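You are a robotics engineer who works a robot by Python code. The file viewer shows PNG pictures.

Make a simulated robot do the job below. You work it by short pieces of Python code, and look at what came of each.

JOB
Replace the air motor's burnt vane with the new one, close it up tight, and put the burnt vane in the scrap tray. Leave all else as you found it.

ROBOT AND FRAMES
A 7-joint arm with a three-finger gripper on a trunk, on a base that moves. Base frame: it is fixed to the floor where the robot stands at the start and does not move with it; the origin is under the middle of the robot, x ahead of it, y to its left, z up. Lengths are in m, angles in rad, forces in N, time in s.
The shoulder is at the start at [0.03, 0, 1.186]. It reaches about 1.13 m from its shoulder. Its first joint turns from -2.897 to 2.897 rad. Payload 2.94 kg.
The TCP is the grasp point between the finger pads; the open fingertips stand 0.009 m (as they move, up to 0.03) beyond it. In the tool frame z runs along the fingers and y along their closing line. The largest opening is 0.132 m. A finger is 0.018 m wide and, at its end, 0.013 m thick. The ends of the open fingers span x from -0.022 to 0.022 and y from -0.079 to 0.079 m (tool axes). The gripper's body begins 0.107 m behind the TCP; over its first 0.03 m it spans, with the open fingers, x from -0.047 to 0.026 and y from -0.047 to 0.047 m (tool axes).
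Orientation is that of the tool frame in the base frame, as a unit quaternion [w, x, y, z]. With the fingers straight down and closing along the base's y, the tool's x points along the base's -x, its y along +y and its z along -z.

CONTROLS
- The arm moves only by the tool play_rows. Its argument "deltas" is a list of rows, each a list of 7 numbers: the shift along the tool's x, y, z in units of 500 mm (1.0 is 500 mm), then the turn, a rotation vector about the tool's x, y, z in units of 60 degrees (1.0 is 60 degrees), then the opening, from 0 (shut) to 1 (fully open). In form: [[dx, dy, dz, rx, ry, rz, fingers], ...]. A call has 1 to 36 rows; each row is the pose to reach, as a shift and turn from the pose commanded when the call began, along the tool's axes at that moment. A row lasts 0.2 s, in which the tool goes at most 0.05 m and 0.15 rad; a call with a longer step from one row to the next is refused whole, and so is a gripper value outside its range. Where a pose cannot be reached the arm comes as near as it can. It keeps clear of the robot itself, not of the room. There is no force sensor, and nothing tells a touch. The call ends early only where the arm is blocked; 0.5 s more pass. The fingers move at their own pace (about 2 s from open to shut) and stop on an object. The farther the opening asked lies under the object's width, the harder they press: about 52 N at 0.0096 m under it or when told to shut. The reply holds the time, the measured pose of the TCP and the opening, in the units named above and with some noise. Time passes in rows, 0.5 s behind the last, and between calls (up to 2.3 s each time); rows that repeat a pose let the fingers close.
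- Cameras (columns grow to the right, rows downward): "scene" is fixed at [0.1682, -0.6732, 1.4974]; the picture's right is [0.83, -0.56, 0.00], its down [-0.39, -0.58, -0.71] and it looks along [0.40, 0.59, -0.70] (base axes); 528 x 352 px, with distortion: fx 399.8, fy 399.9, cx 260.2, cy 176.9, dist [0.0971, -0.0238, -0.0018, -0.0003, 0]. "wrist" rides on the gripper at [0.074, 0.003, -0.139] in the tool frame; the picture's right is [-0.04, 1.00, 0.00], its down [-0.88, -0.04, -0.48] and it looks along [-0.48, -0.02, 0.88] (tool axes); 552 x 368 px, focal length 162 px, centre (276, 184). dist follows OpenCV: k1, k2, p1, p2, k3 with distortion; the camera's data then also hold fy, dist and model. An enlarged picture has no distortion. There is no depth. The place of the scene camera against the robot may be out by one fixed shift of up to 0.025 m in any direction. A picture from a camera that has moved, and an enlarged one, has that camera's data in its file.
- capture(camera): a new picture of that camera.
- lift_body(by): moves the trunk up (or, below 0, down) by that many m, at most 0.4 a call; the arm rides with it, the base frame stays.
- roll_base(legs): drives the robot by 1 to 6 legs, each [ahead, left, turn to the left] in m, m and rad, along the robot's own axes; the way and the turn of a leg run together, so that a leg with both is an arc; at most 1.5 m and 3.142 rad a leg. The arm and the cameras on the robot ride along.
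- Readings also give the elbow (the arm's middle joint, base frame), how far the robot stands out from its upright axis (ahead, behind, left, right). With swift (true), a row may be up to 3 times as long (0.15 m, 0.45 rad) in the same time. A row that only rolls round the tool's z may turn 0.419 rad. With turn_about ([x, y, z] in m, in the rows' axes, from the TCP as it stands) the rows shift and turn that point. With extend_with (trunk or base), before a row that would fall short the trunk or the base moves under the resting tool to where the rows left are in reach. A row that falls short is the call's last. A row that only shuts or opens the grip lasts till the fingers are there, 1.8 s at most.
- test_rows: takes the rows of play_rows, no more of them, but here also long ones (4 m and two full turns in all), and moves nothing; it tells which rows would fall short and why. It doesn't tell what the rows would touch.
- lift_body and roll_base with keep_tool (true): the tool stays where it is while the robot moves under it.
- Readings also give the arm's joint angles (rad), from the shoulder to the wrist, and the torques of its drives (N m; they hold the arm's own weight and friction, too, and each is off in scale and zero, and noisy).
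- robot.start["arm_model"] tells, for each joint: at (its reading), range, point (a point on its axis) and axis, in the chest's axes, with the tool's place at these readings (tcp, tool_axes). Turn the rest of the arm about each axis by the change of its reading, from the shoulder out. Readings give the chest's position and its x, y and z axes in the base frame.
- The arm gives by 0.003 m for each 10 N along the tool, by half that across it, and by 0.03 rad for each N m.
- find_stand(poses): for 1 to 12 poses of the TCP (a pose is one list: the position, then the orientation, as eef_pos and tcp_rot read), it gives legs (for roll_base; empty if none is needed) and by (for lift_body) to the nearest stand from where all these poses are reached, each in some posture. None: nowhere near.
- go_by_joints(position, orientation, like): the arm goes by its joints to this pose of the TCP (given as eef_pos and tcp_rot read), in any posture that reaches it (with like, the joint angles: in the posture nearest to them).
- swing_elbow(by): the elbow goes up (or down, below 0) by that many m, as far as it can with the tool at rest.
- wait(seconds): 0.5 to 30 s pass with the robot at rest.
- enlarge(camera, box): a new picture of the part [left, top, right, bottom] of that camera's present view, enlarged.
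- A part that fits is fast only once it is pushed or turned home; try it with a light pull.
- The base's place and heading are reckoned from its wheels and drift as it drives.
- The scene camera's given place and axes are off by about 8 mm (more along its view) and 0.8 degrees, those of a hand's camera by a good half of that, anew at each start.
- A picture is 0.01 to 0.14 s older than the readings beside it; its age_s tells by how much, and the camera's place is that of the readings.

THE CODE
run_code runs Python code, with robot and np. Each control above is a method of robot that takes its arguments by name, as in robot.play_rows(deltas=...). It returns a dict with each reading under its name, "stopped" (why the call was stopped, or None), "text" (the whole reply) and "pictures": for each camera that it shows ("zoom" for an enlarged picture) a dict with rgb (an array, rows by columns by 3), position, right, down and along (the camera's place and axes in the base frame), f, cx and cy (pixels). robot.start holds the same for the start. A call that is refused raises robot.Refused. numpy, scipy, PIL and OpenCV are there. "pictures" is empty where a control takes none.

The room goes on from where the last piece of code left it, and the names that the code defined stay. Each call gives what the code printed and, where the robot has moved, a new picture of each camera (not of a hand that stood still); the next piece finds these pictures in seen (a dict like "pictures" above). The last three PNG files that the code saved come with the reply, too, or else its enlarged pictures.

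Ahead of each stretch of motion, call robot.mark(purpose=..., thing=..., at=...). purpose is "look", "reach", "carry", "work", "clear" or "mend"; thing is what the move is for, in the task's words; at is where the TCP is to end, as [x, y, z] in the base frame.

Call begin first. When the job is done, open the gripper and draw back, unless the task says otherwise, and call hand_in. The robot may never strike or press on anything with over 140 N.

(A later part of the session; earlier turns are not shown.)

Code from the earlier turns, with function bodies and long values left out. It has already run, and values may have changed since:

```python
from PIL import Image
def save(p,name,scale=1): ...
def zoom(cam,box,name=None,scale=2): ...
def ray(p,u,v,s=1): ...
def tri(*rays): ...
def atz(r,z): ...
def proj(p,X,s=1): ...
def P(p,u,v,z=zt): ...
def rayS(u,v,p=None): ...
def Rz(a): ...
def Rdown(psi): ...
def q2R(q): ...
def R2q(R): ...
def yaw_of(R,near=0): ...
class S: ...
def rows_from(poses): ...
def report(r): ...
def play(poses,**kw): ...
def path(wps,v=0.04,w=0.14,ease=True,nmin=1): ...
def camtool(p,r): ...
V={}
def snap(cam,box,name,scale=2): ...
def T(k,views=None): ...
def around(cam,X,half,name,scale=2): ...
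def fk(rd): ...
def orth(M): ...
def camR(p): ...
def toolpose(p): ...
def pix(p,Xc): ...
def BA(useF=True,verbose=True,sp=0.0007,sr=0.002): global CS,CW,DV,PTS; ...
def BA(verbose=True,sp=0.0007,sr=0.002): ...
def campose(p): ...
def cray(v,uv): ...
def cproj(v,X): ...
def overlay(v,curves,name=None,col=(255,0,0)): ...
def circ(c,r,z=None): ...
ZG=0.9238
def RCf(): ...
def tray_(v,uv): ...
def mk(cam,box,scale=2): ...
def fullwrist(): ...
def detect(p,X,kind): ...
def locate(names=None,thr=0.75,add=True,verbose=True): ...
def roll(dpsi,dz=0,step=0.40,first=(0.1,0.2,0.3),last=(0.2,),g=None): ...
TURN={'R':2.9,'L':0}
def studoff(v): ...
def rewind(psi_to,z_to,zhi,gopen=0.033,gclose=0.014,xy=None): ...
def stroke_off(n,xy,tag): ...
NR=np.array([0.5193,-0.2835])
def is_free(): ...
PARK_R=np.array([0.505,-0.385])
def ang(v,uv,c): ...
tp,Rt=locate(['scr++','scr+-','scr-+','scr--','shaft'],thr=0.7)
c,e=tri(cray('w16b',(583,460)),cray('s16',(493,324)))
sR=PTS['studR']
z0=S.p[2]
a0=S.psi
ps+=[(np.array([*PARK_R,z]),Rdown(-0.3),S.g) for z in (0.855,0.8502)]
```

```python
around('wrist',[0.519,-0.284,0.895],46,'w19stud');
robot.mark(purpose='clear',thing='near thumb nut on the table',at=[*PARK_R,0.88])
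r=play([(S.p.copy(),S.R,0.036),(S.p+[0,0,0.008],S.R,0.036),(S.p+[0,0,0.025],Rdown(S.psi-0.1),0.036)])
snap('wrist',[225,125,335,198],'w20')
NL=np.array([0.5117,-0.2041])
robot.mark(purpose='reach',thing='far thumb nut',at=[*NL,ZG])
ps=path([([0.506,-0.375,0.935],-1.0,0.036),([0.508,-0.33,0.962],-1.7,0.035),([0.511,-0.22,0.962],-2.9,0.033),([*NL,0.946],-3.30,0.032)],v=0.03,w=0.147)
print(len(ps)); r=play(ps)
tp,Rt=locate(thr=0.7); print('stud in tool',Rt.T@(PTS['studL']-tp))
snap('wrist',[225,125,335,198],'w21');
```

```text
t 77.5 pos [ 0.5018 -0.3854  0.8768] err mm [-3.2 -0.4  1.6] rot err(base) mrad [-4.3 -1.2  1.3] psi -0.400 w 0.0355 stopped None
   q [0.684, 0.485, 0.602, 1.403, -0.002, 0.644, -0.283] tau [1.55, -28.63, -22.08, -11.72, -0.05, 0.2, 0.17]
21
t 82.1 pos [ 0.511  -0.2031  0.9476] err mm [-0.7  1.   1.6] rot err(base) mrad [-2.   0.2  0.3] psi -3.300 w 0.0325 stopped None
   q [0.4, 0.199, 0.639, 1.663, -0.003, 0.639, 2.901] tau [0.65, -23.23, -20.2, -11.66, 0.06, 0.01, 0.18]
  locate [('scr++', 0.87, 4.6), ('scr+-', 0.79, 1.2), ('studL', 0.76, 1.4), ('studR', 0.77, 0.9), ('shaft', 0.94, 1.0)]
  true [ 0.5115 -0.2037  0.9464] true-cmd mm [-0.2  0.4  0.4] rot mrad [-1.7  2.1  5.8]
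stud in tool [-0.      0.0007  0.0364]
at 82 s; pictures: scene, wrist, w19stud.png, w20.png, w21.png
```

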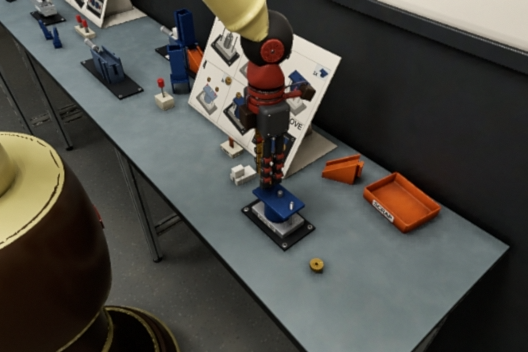

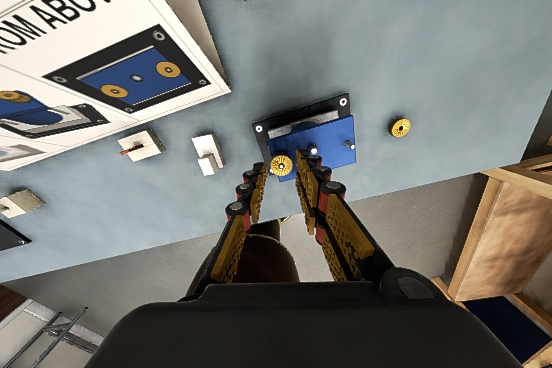

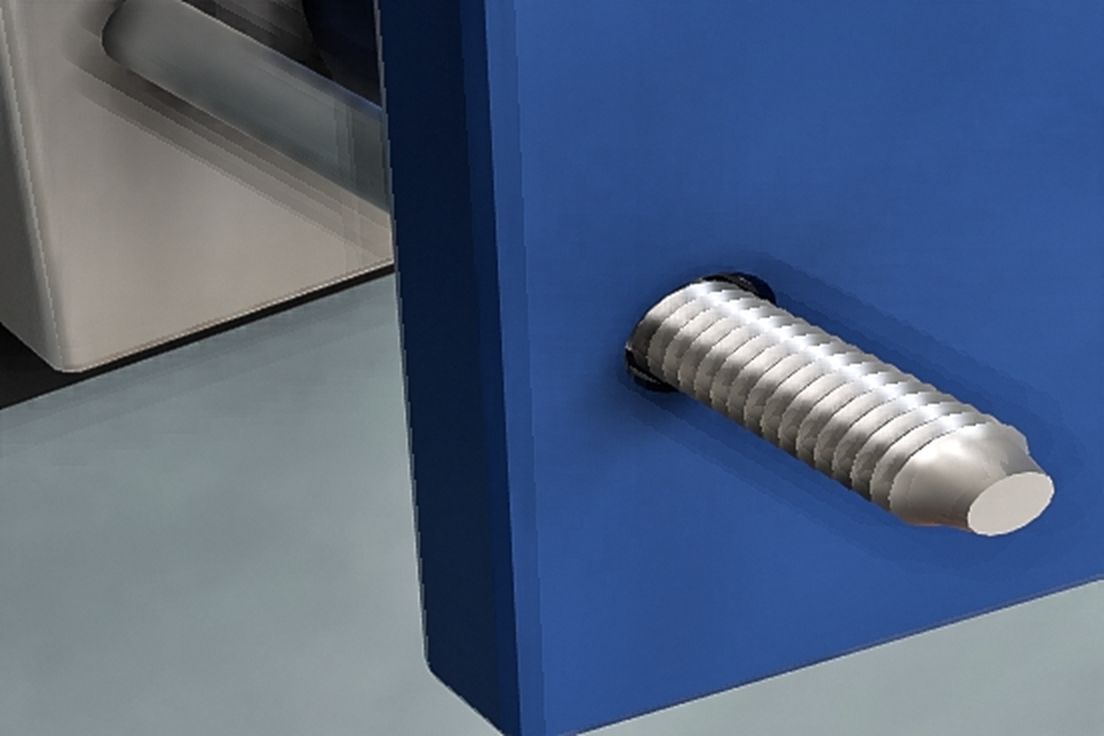

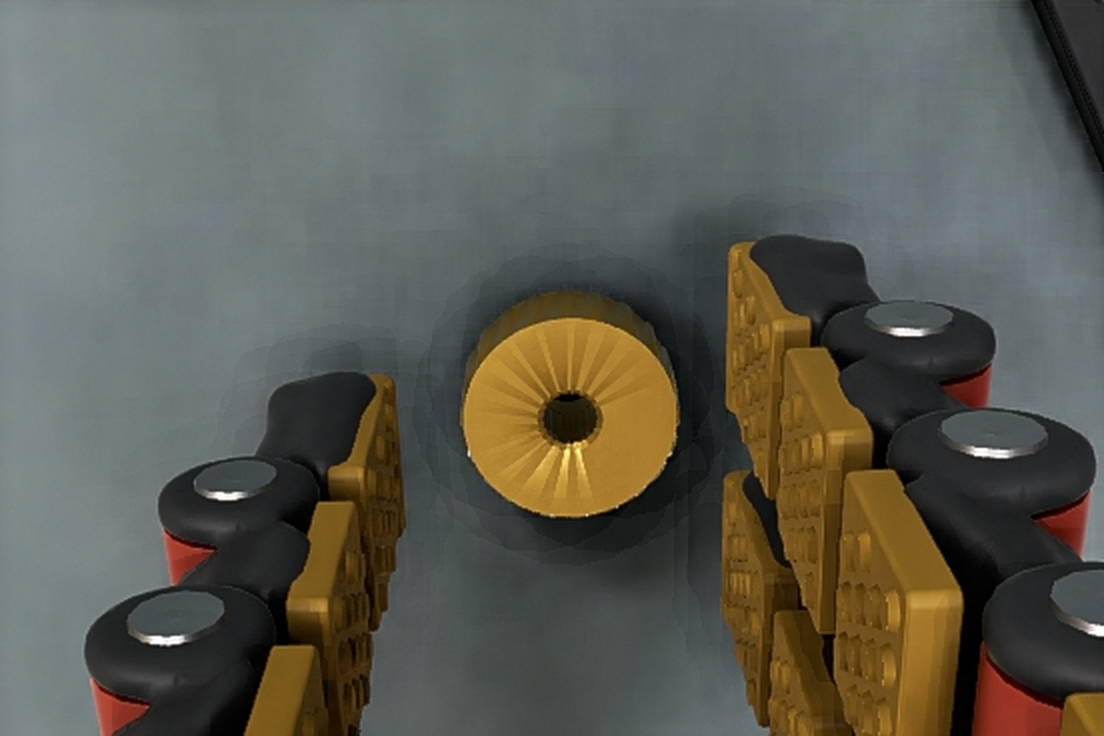

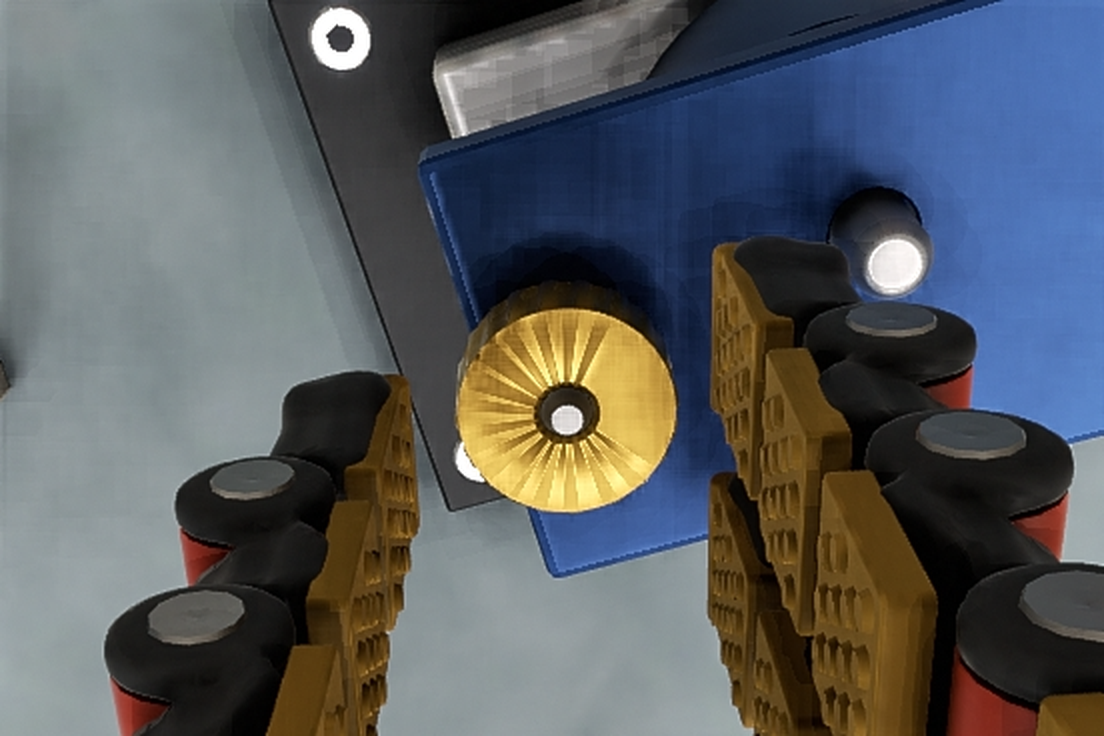

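```python
snap('wrist',[98,115,190,176],'w21v')
around('scene',[0.505,-0.385,0.83],30,'s21n')
NL=np.array([0.5115,-0.2044])
robot.mark(purpose='reach',thing='far thumb nut',at=[*NL,ZG+0.0004])
ps=[(np.array([*NL,z]),Rdown(-3.30),0.032) for z in (0.938,0.929,ZG+0.0004)]+[(np.array([*NL,ZG+0.0004]),Rdown(-3.30),0.014)]
r=play(ps); snap('wrist',[245,145,315,192],'w22a')
if abs(r['gripper_width']-0.024)<0.002:
    robot.mark(purpose='work',thing='unscrew the far thumb nut',at=[*NL,ZG+0.002])
    r=play(roll(5.8,dz=0.0014)); TURN['L']+=5.8
    snap('wrist',[245,145,315,192],'w22b')
save(V['w21v'],'w21v.png',2)
```

```text
t 84.0 pos [ 0.5119 -0.2047  0.9251] err mm [ 0.4 -0.3  0.9] rot err(base) mrad [-2.2 -1.8  4.2] psi -3.300 w 0.0238 stopped None
   q [0.401, 0.225, 0.66, 1.658, -0.002, 0.592, 2.896] tau [1.52, -23.8, -20.47, -10.87, -0.25, 0.22, 0.22]
t 87.8 pos [ 0.5114 -0.2041  0.9263] err mm [-0.1  0.3  0.7] rot err(base) mrad [ 1.3 -2.5  2.5] psi 2.500 w 0.0238 stopped None
   q [0.405, 0.225, 0.656, 1.658, 0.003, 0.595, -2.909] tau [1.61, -22.66, -17.05, -8.27, -0.5, 1.32, 0.23]
at 88 s; pictures: scene, wrist, w22a.png, w22b.png, w21v.png
```

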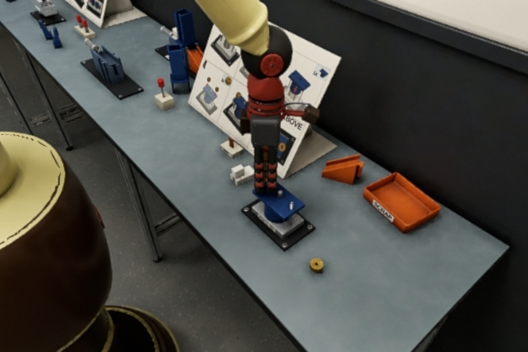

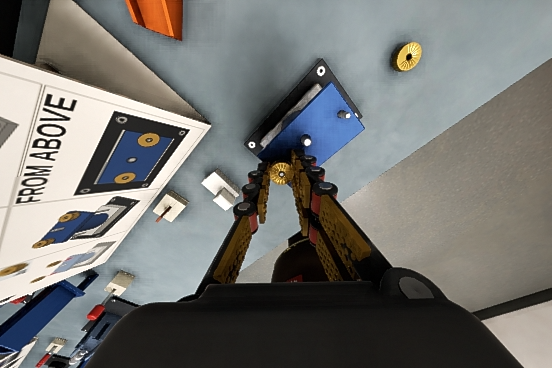

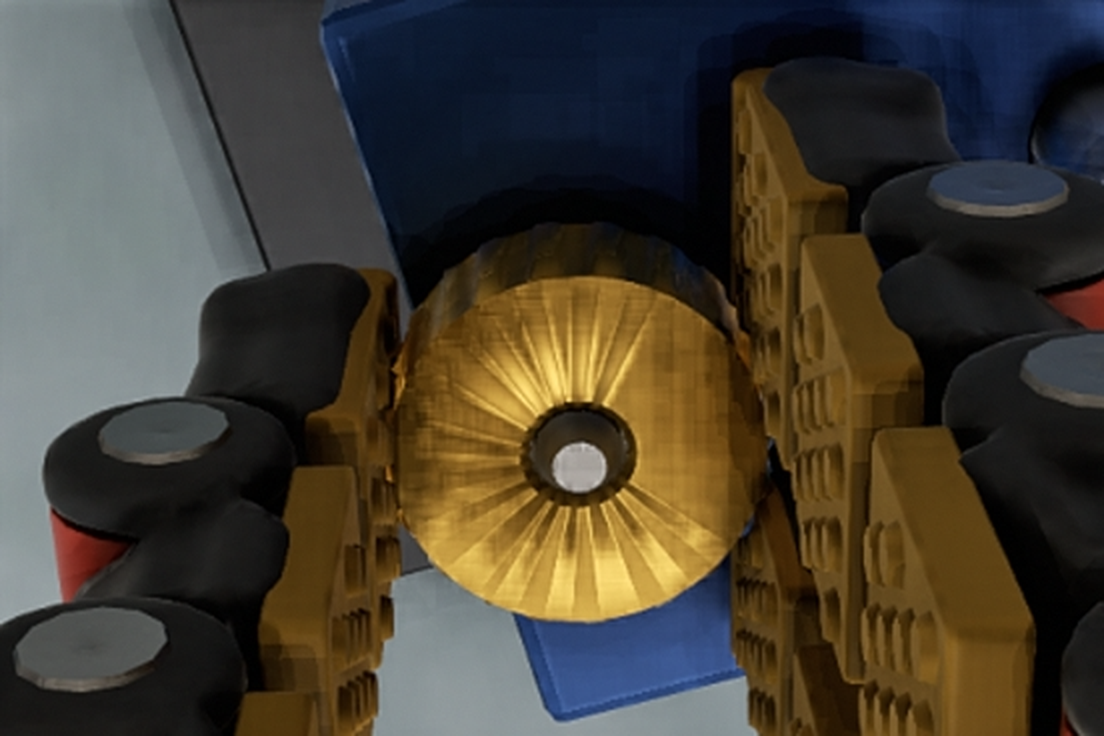

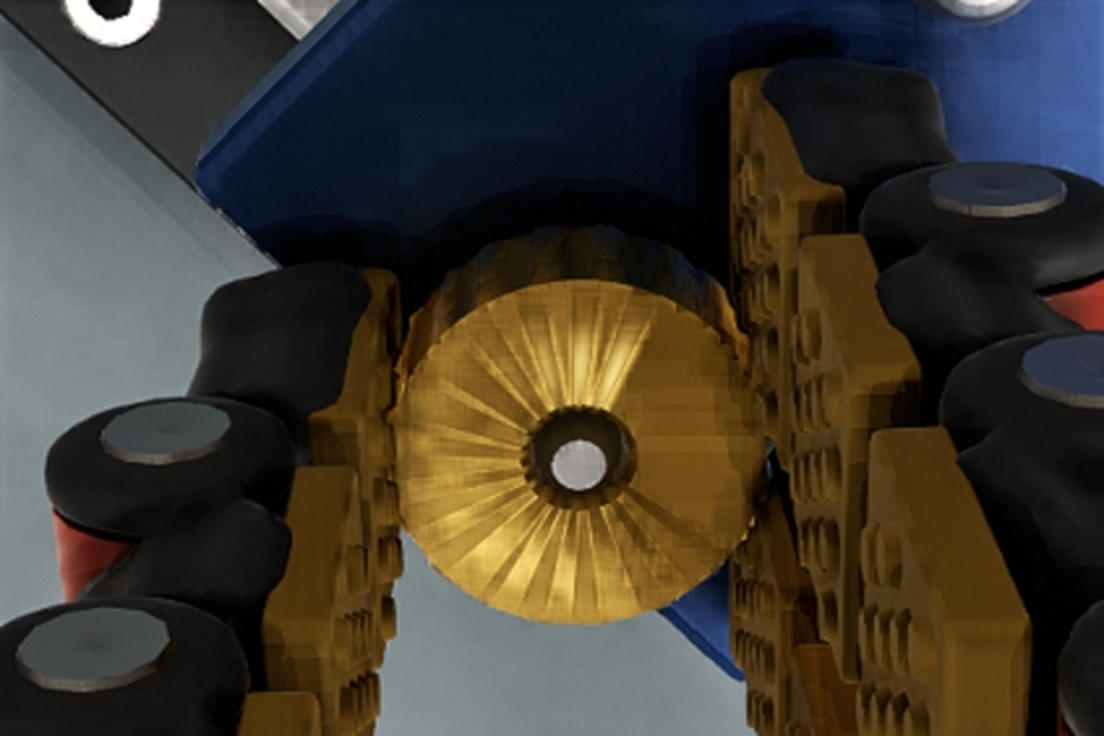

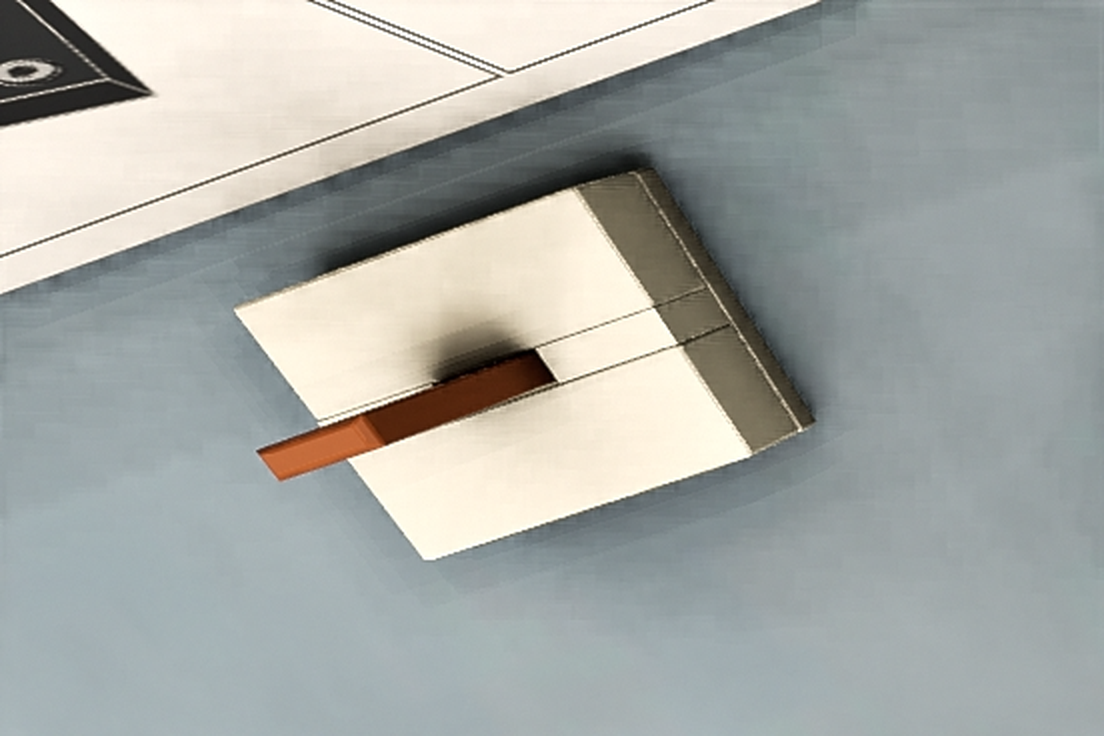

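```python
def stroke_off2(n,xy,tag,a0,a1,dz):
    z=ZG+0.0003+TURN[n]/(2*np.pi)*0.0008
    robot.mark(purpose='work',thing='unscrew the far thumb nut',at=[*xy,z+dz])
    r=play(rewind(a0,z,0.935,gopen=0.032,xy=xy))
    snap('wrist',[245,145,315,192],tag+'a');
    if abs(r['gripper_width']-0.024)<0.002:
        r=play(roll(a1-a0,dz=dz,first=(0.2,))); TURN[n]+=a1-a0
        snap('wrist',[245,145,315,192],tag+'b'); print('turns',TURN[n]/2/np.pi); return True
for i in range(4):
    if not stroke_off2('L',NL,'w23_%d'%i,-3.34,2.53,0.002): break
def sheet(names,fn,crop=(370,200,800,660),cols=4,sc=0.6):
    ims=[Image.open(n+'.png').crop(crop) for n in names]; w,h=int(ims[0].width*sc),int(ims[0].height*sc)
    out=Image.new('RGB',(w*cols,h*((len(ims)+cols-1)//cols)))
    for i,im in enumerate(ims): out.paste(im.resize((w,h),Image.LANCZOS),(i%cols*w,i//cols*h))
    out.save(fn)
sheet(['w23_%d%s'%(i,c) for i in range(4) for c in 'ab'],'sheet.png')
```

```text
t 93.2 pos [ 0.5101 -0.2042  0.9248] err mm [-1.4  0.2 -0. ] rot err(base) mrad [-2.2 -1.8 -1.9] psi -3.340 w 0.0238 stopped None
   q [0.403, 0.225, 0.66, 1.66, 0.0, 0.59, 2.941] tau [1.53, -24.18, -20.64, -10.71, -0.43, -0.06, 0.26]
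t 97.0 pos [ 0.5119 -0.2034  0.9271] err mm [0.4 1.  0.3] rot err(base) mrad [ 1.3 -2.5  6.1] psi 2.530 w 0.0238 stopped None
   q [0.405, 0.239, 0.63, 1.679, 0.007, 0.59, -2.946] tau [2.72, -26.32, -22.04, -12.22, -0.48, 0.25, 0.28]
turns 1.8573381858824183
t 102.3 pos [ 0.5114 -0.2037  0.9273] err mm [-0.1  0.7  1.7] rot err(base) mrad [ 2.  -0.2  2.1] psi -3.340 w 0.0238 stopped None
   q [0.405, 0.237, 0.635, 1.67, 0.005, 0.593, 2.93] tau [2.94, -23.06, -20.21, -11.27, -0.37, 0.07, 0.27]
t 105.9 pos [ 0.5118 -0.2046  0.9277] err mm [ 0.3 -0.2  0.1] rot err(base) mrad [2.5 1.3 4.2] psi 2.530 w 0.0238 stopped None
   q [0.405, 0.232, 0.639, 1.667, 0.007, 0.597, -2.944] tau [1.81, -23.49, -18.77, -10.12, -0.36, 1.0, 0.19]
turns 2.791577701831844
t 111.3 pos [ 0.5102 -0.2046  0.926 ] err mm [-1.3 -0.2 -0.3] rot err(base) mrad [-4.   0.4 -1.9] psi -3.340 w 0.0238 stopped None
   q [0.403, 0.23, 0.646, 1.665, 0.0, 0.597, 2.939] tau [0.55, -23.8, -20.58, -12.09, -0.21, -0.15, 0.31]
t 115.1 pos [ 0.5104 -0.2024  0.9284] err mm [-1.1  2.   0.1] rot err(base) mrad [ 1.9 -0.6  6.7] psi 2.530 w 0.0238 stopped None
   q [0.405, 0.225, 0.648, 1.665, 0.007, 0.597, -2.948] tau [1.74, -25.18, -20.97, -11.1, -0.58, 0.22, 0.29]
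turns 3.7258172177812696
t 120.2 pos [ 0.5103 -0.2026  0.9285] err mm [-1.2  1.8  1.4] rot err(base) mrad [-2.   0.2  0.1] psi -3.340 w 0.0244 stopped None
   q [0.401, 0.236, 0.63, 1.676, -0.002, 0.595, 2.939] tau [0.64, -23.41, -18.94, -10.28, -0.08, 0.31, 0.25]
t 123.8 pos [ 0.5119 -0.2037  0.9285] err mm [ 0.4  0.7 -0.6] rot err(base) mrad [-0.6 -1.9 -0.3] psi 2.530 w 0.024 stopped None
   q [0.405, 0.232, 0.634, 1.676, 0.007, 0.595, -2.943] tau [1.16, -23.97, -19.22, -9.84, -0.46, 0.59, 0.19]
turns 4.660056733730695
at 124 s; pictures: scene, wrist, w23_3a.png, w23_3b.png, sheet.png
```

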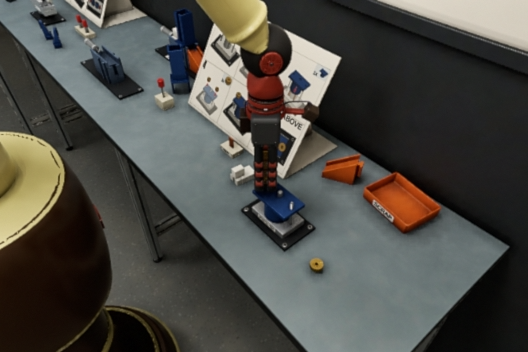

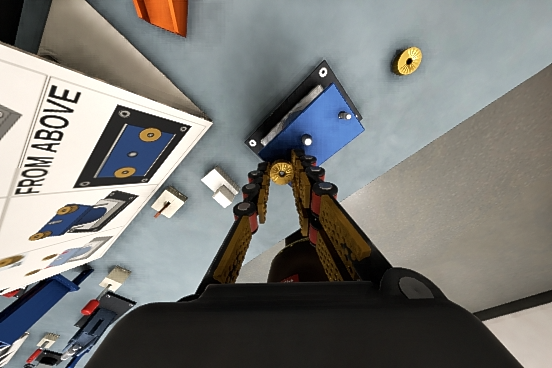

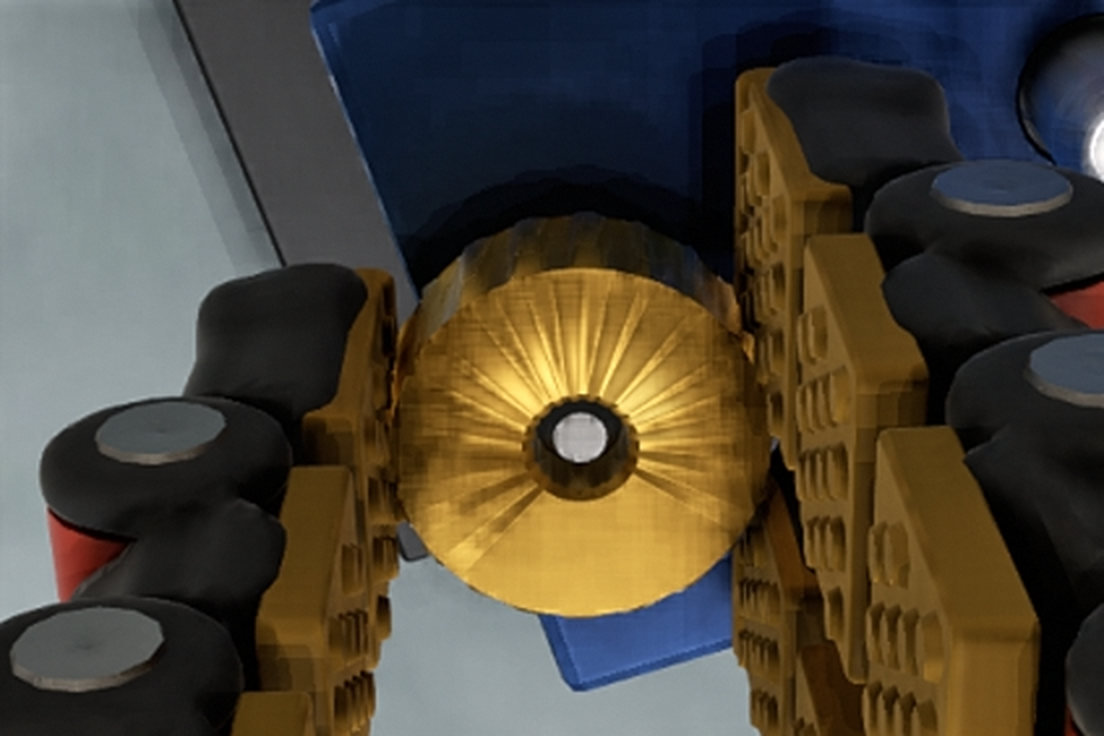

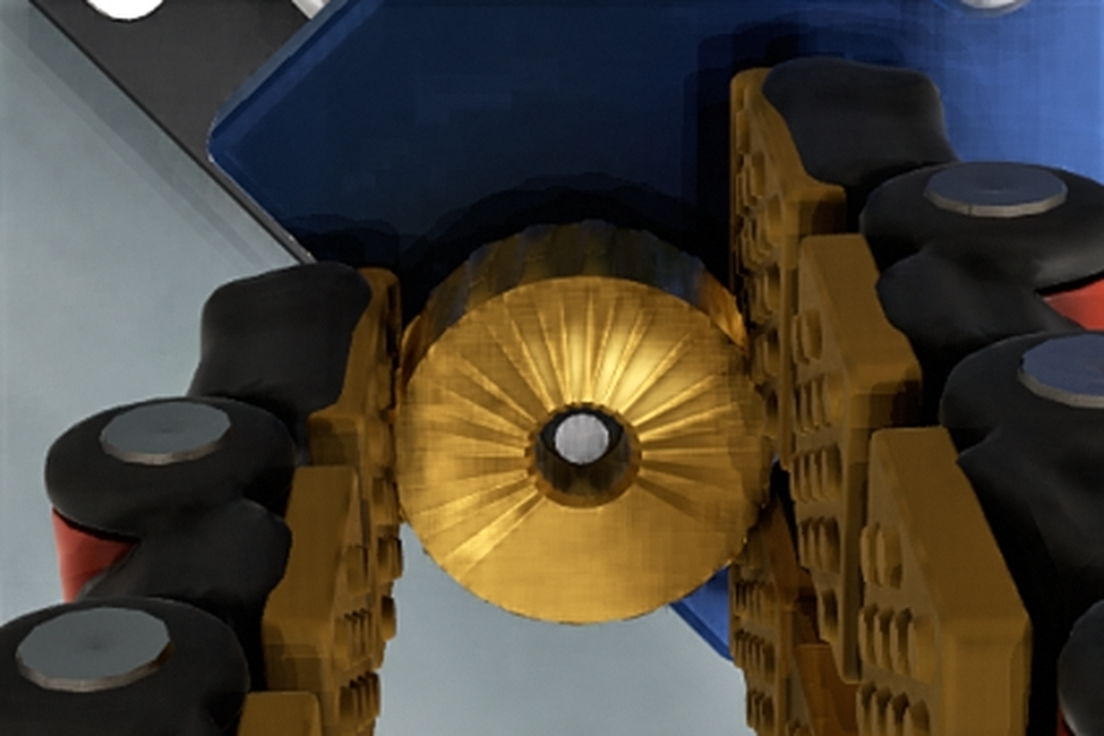

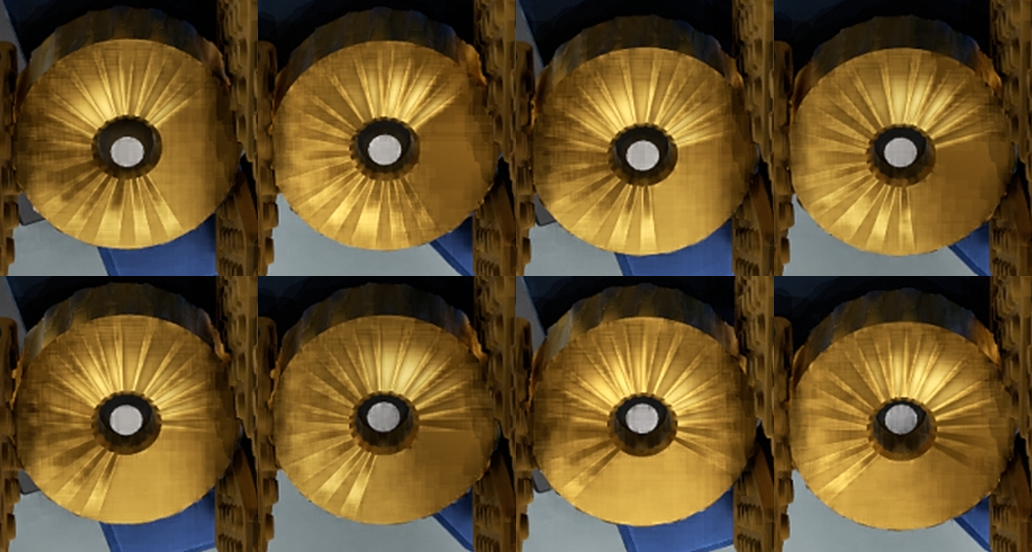

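```python
stroke_off2('L',NL,'w24',-3.34,2.38,0.0048)
```

```text
t 129.6 pos [ 0.511  -0.2036  0.9277] err mm [-0.5  0.8 -0.1] rot err(base) mrad [-2.2 -1.8 -1.9] psi -3.340 w 0.024 stopped None
   q [0.403, 0.229, 0.641, 1.672, 0.0, 0.593, 2.939] tau [0.82, -24.13, -20.45, -11.51, -0.19, 0.01, 0.29]
t 133.2 pos [ 0.5106 -0.2032  0.9322] err mm [-0.9  1.2 -0.4] rot err(base) mrad [ 3.  -3.3 -0.9] psi 2.380 w 0.024 stopped None
   q [0.405, 0.225, 0.637, 1.669, 0.009, 0.607, -2.793] tau [1.18, -22.82, -20.16, -11.81, -0.02, 0.03, 0.31]
turns 5.570423008216336
at 133 s; pictures: scene, wrist, w24a.png, w24b.png
```

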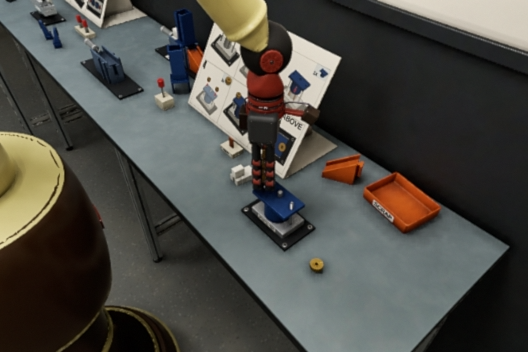

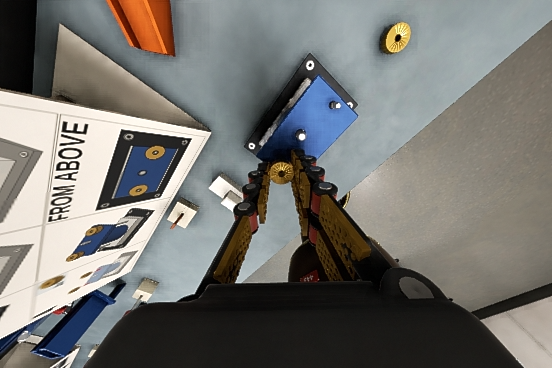

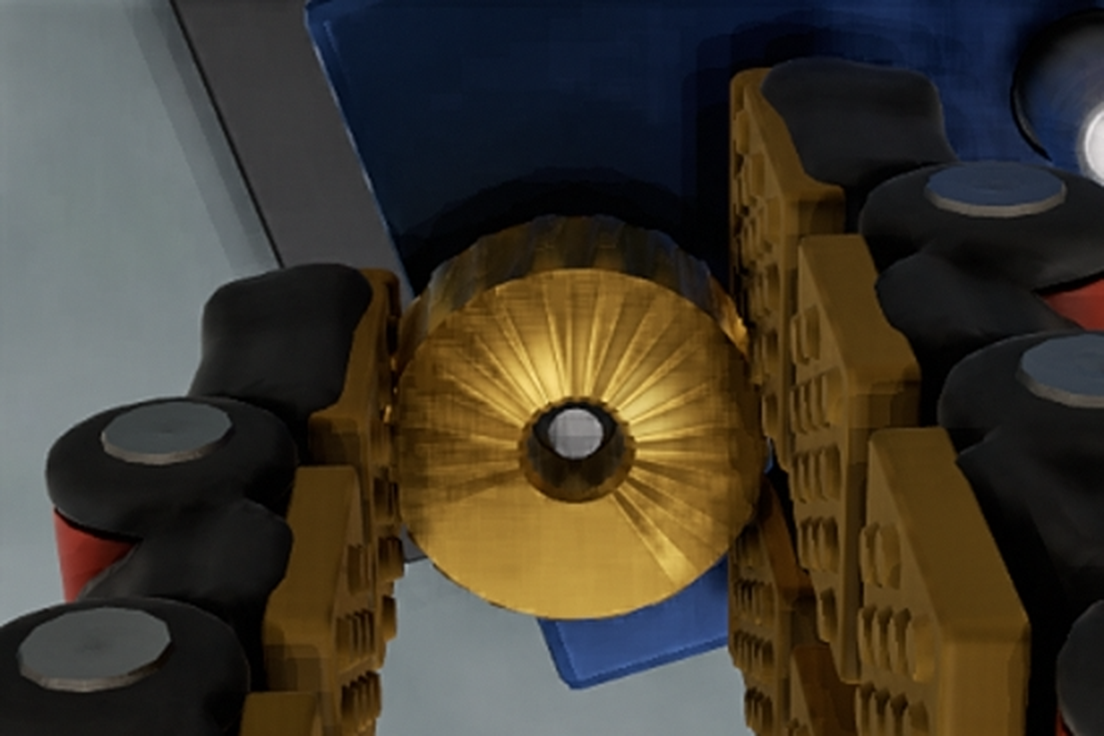

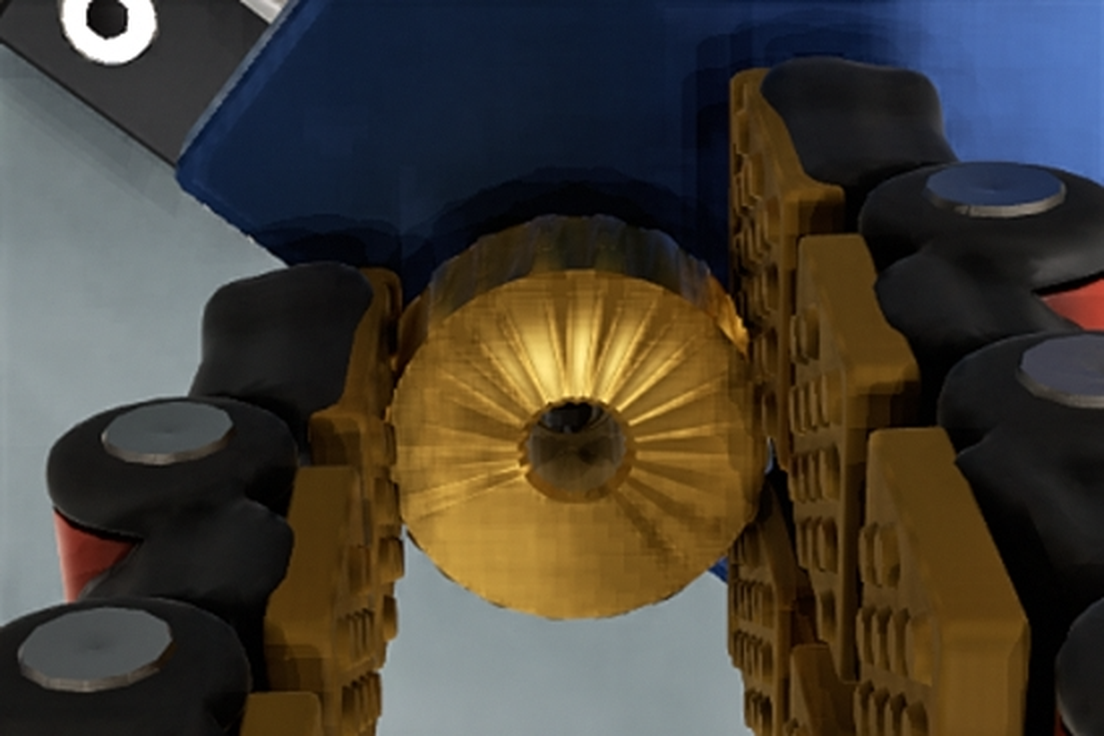

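```python
PARK_L=np.array([0.443,-0.375])
robot.mark(purpose='carry',thing='far thumb nut to the table',at=[*PARK_L,0.8505])
z0=S.p[2];a0=S.psi
r=play([(np.array([*NL,z0+0.003*(i+1)]),Rdown(a0+0.03*(i+1)),0.014) for i in range(5)])
snap('wrist',[245,145,315,192],'w25');
ok=abs(r['gripper_width']-0.024)<0.0015 and r['eef_pos'][2]-S.p[2]>-0.002 and r['joint torques'][1]>-27.5
print(ok)
if ok:
    ps=path([([0.500,-0.215,0.957],2.45,S.g),([0.455,-0.30,0.95],2.2,S.g),([0.444,-0.368,0.90],2.0,S.g),([*PARK_L,0.864],1.9,S.g)],v=0.03,w=0.145)
    ps+=[(np.array([*PARK_L,z]),Rdown(1.9),S.g) for z in (0.856,0.8508)]
    r=play(ps)
    around('scene',[*PARK_L,0.84],30,'s26'); snap('wrist',[245,145,315,192],'w26');
```

```text
t 134.6 pos [ 0.511  -0.2039  0.9481] err mm [-0.5  0.5  0.5] rot err(base) mrad [ 4.4  0.7 -2.2] psi 2.530 w 0.024 stopped None
   q [0.405, 0.202, 0.623, 1.676, 0.007, 0.635, -2.937] tau [-0.17, -22.88, -20.71, -11.73, -0.13, 0.1, 0.33]
True
t 137.3 pos [ 0.4423 -0.3748  0.8512] err mm [-0.7  0.2  0.4] rot err(base) mrad [-4.  -2.1  1.8] psi 1.900 w 0.024 stopped None
   q [0.738, 0.417, 0.667, 1.532, 0.0, 0.517, -2.642] tau [0.32, -27.7, -19.96, -9.87, -0.1, -0.01, 0.37]
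at 137 s; pictures: scene, wrist, w25.png, s26.png, w26.png
```

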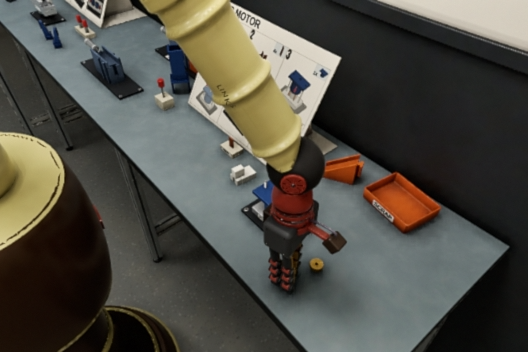

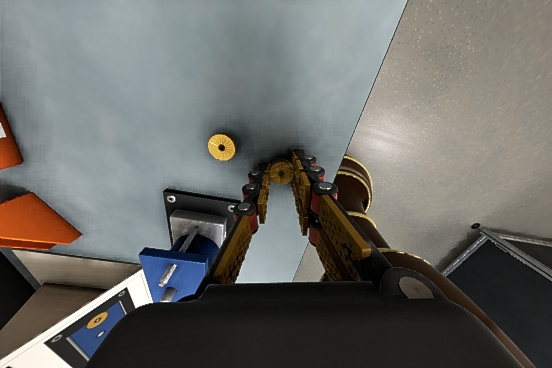

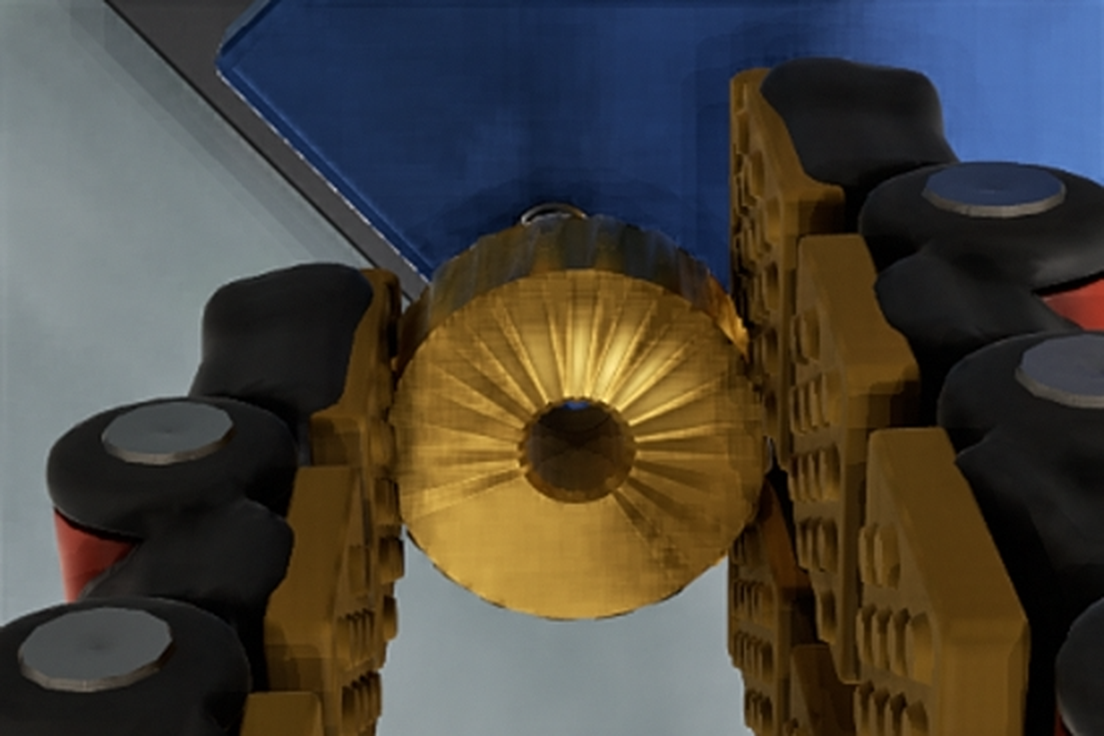

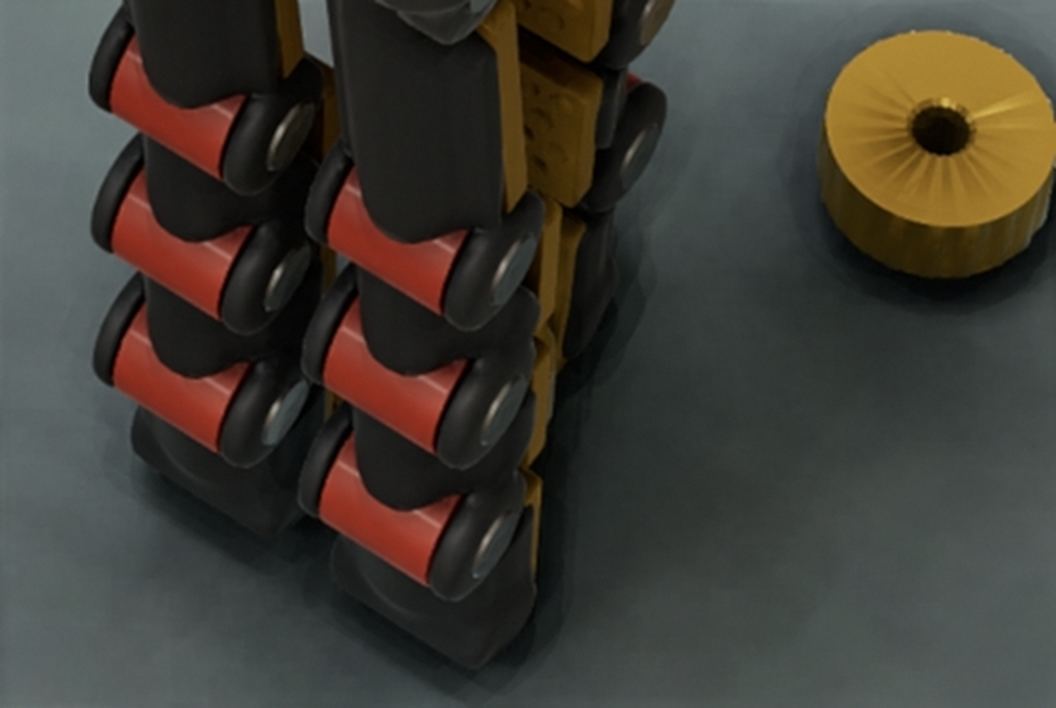

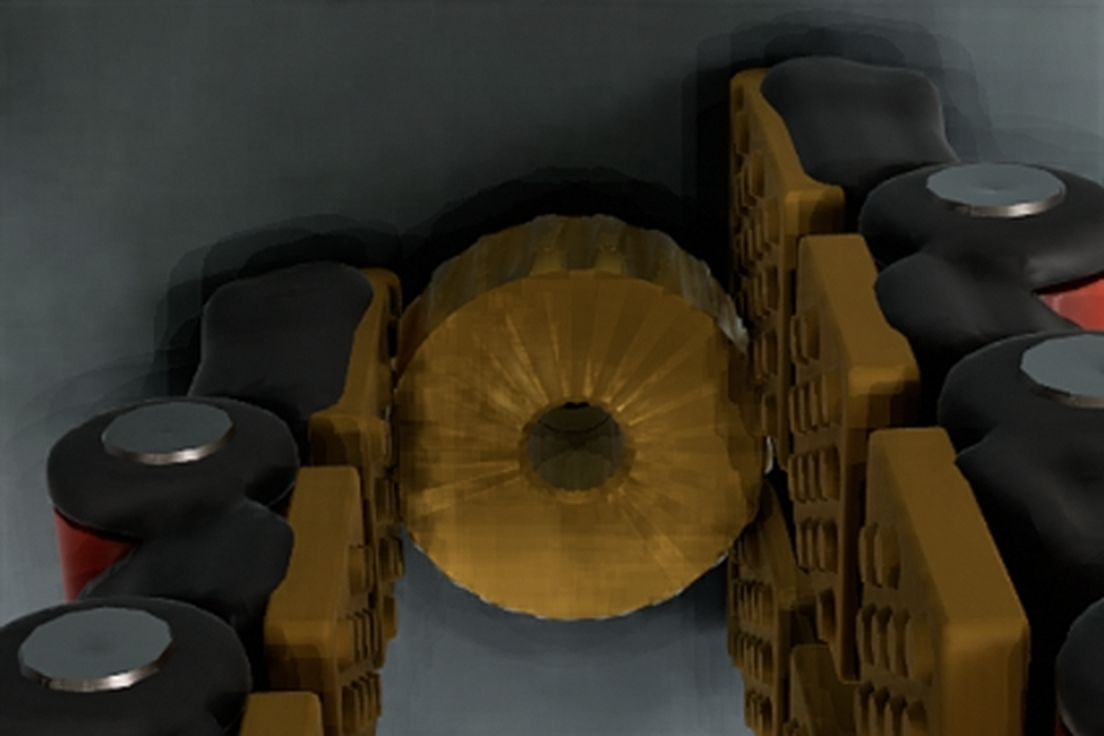

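```python
BA(1)
TH=np.arctan2(-(PTS['studL']-PTS['studR'])[0],(PTS['studL']-PTS['studR'])[1]); HC=(PTS['studL']+PTS['studR'])[:2]/2
print(TH,HC)
PSH=TH+np.pi/2
robot.mark(purpose='clear',thing='far thumb nut on the table',at=[*PARK_L,0.88])
r=play([(S.p.copy(),S.R,0.036),(S.p+[0,0,0.008],S.R,0.036),(S.p+[0,0,0.028],S.R,0.036)])
snap('wrist',[195,115,335,208],'w27')
robot.mark(purpose='reach',thing='motor housing',at=[*HC,0.9065])
ps=path([([0.455,-0.35,0.935],1.84,0.05),([0.495,-0.285,0.962],1.72,0.072),([HC[0]+0.0004,HC[1],0.952],PSH,0.074)],v=0.032,w=0.147)
r=play(ps)
tp,Rt=locate(thr=0.7); print('centre in tool',Rt.T@(np.array([*HC,0.8935])-tp))
snap('wrist',[200,105,360,212],'w28');
around('scene',[0.473,-0.38,0.83],40,'s28n');
```

```text
cost 42.21588186689593 wrist [-2.8302 -4.636   1.8442  4.5834 -0.9769 -2.1631] +- [0.4109 0.2968 2.1352 1.0587 1.5697 2.4858] 
scene [  1.3739 -12.1489  -0.5875   5.131   -2.2679  -7.788 ] +- [2.9063 2.8614 3.302  3.4218 3.0641 3.6635] 
tip z ['w1f', 'w2f', 'w3f'] [0.0269 0.028  0.0279] [0.0021 0.0021 0.0021]
plate++ [ 0.5377 -0.1927  0.8931] +- [0.5 0.5 2.3]
plate+- [ 0.5472 -0.2902  0.8933] +- [0.5 0.5 2.3]
plate-+ [ 0.4826 -0.198   0.8922] +- [0.5 0.5 2.3]
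plate-- [ 0.4921 -0.2952  0.8919] +- [0.4 0.4 2.2]
scr++ [ 0.5445 -0.1776  0.8284] +- [0.4 0.4 2.2]
scr+- [ 0.5569 -0.3029  0.8284] +- [0.3 0.3 2.2]
scr-+ [ 0.4731 -0.1848  0.8272] +- [0.4 0.5 2.3]
scr-- [ 0.4854 -0.3104  0.8283] +- [0.3 0.3 2.2]
shaft [ 0.5203 -0.2433  0.9054] +- [0.3 0.3 2.1]
studL [ 0.5111 -0.2041  0.9099] +- [0.3 0.3 2.1]
studR [ 0.5187 -0.2836  0.9104] +- [0.3 0.3 2.1]
w0 true-cmd [ 0.6  0.3 -0.9] [-2.  -0.6 -1.6]
w1 true-cmd [-0.1  1.9  0.7] [-2.2  0.2  1.4]
w2 true-cmd [-0.7  0.   0.5] [ 1.6 -3.  -0.2]
w3 true-cmd [-1.4 -0.1  0.8] [-2.1 -3.2 -3. ]
w3f true-cmd [-1.4 -0.1  0.8] [-2.1 -3.2 -3. ]
a11.1_scr++ true-cmd [-1.  -0.3  1.1] [ 3.7 -2.7 -1.2]
a11.1_scr+- true-cmd [-1.  -0.3  1.1] [ 3.7 -2.7 -1.2]
a11.1_shaft true-cmd [-1.  -0.3  1.1] [ 3.7 -2.7 -1.2]
a13.5_scr-+ true-cmd [-0.2 -0.1  1.7] [ 0.3  1.  -2.5]
a13.5_scr-- true-cmd [-0.2 -0.1  1.7] [ 0.3  1.  -2.5]
a13.5_shaft true-cmd [-0.2 -0.1  1.7] [ 0.3  1.  -2.5]
a15.7_scr-- true-cmd [-1.1 -0.1  0.2] [1.9 0.1 1.3]
a15.7_studR true-cmd [-1.1 -0.1  0.2] [1.9 0.1 1.3]
a16.1_scr-- true-cmd [-0.4 -0.3 -1.2] [1.  0.1 1.9]
a25.3_scr-- true-cmd [ 0.4  0.1 -2.7] [0.2 2.  1.7]
a25.3_studR true-cmd [ 0.4  0.1 -2.7] [0.2 2.  1.7]
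a71.1_scr+- true-cmd [-0.  -0.2 -0.5] [-4.1  0.7 -0.4]
a71.1_scr-- true-cmd [-0.  -0.2 -0.5] [-4.1  0.7 -0.4]
a71.1_shaft true-cmd [-0.  -0.2 -0.5] [-4.1  0.7 -0.4]
a82.1_scr++ true-cmd [-0.2  0.8  0.6] [-2.9  1.9  4.4]
a82.1_scr+- true-cmd [-0.2  0.8  0.6] [-2.9  1.9  4.4]
a82.1_studL true-cmd [-0.2  0.8  0.6] [-2.9  1.9  4.4]
a82.1_studR true-cmd [-0.2  0.8  0.6] [-2.9  1.9  4.4]
a82.1_shaft true-cmd [-0.2  0.8  0.6] [-2.9  1.9  4.4]
0.09608674543830707 [ 0.5149 -0.2438]
t 138.8 pos [ 0.4418 -0.3754  0.8799] err mm [-1.2 -0.4  1.1] rot err(base) mrad [-4.  -2.1  1.8] psi 1.900 w 0.0365 stopped None
   q [0.74, 0.372, 0.648, 1.552, 0.0, 0.562, -2.644] tau [1.17, -26.81, -20.35, -10.99, -0.08, 0.15, 0.21]
t 140.7 pos [ 0.5145 -0.2424  0.9528] err mm [-0.8  1.4  0.8] rot err(base) mrad [-2.7 -3.  -1.3] psi 1.667 w 0.0736 stopped None
   q [0.466, 0.236, 0.606, 1.627, 0.0, 0.665, -2.131] tau [0.89, -24.4, -19.99, -11.4, -0.05, 0.06, 0.24]
  locate [('scr+-', 0.81, 1.9), ('scr--', 0.85, 3.2), ('studR', 0.75, 2.1), ('shaft', 0.87, 3.1)]
  true [ 0.5147 -0.2427  0.9532] true-cmd mm [-0.6  1.2  1.2] rot mrad [-2.3 -1.4 -0.3]
centre in tool [0.001  0.     0.0597]
at 141 s; pictures: scene, wrist, w27.png, w28.png, s28n.png
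```

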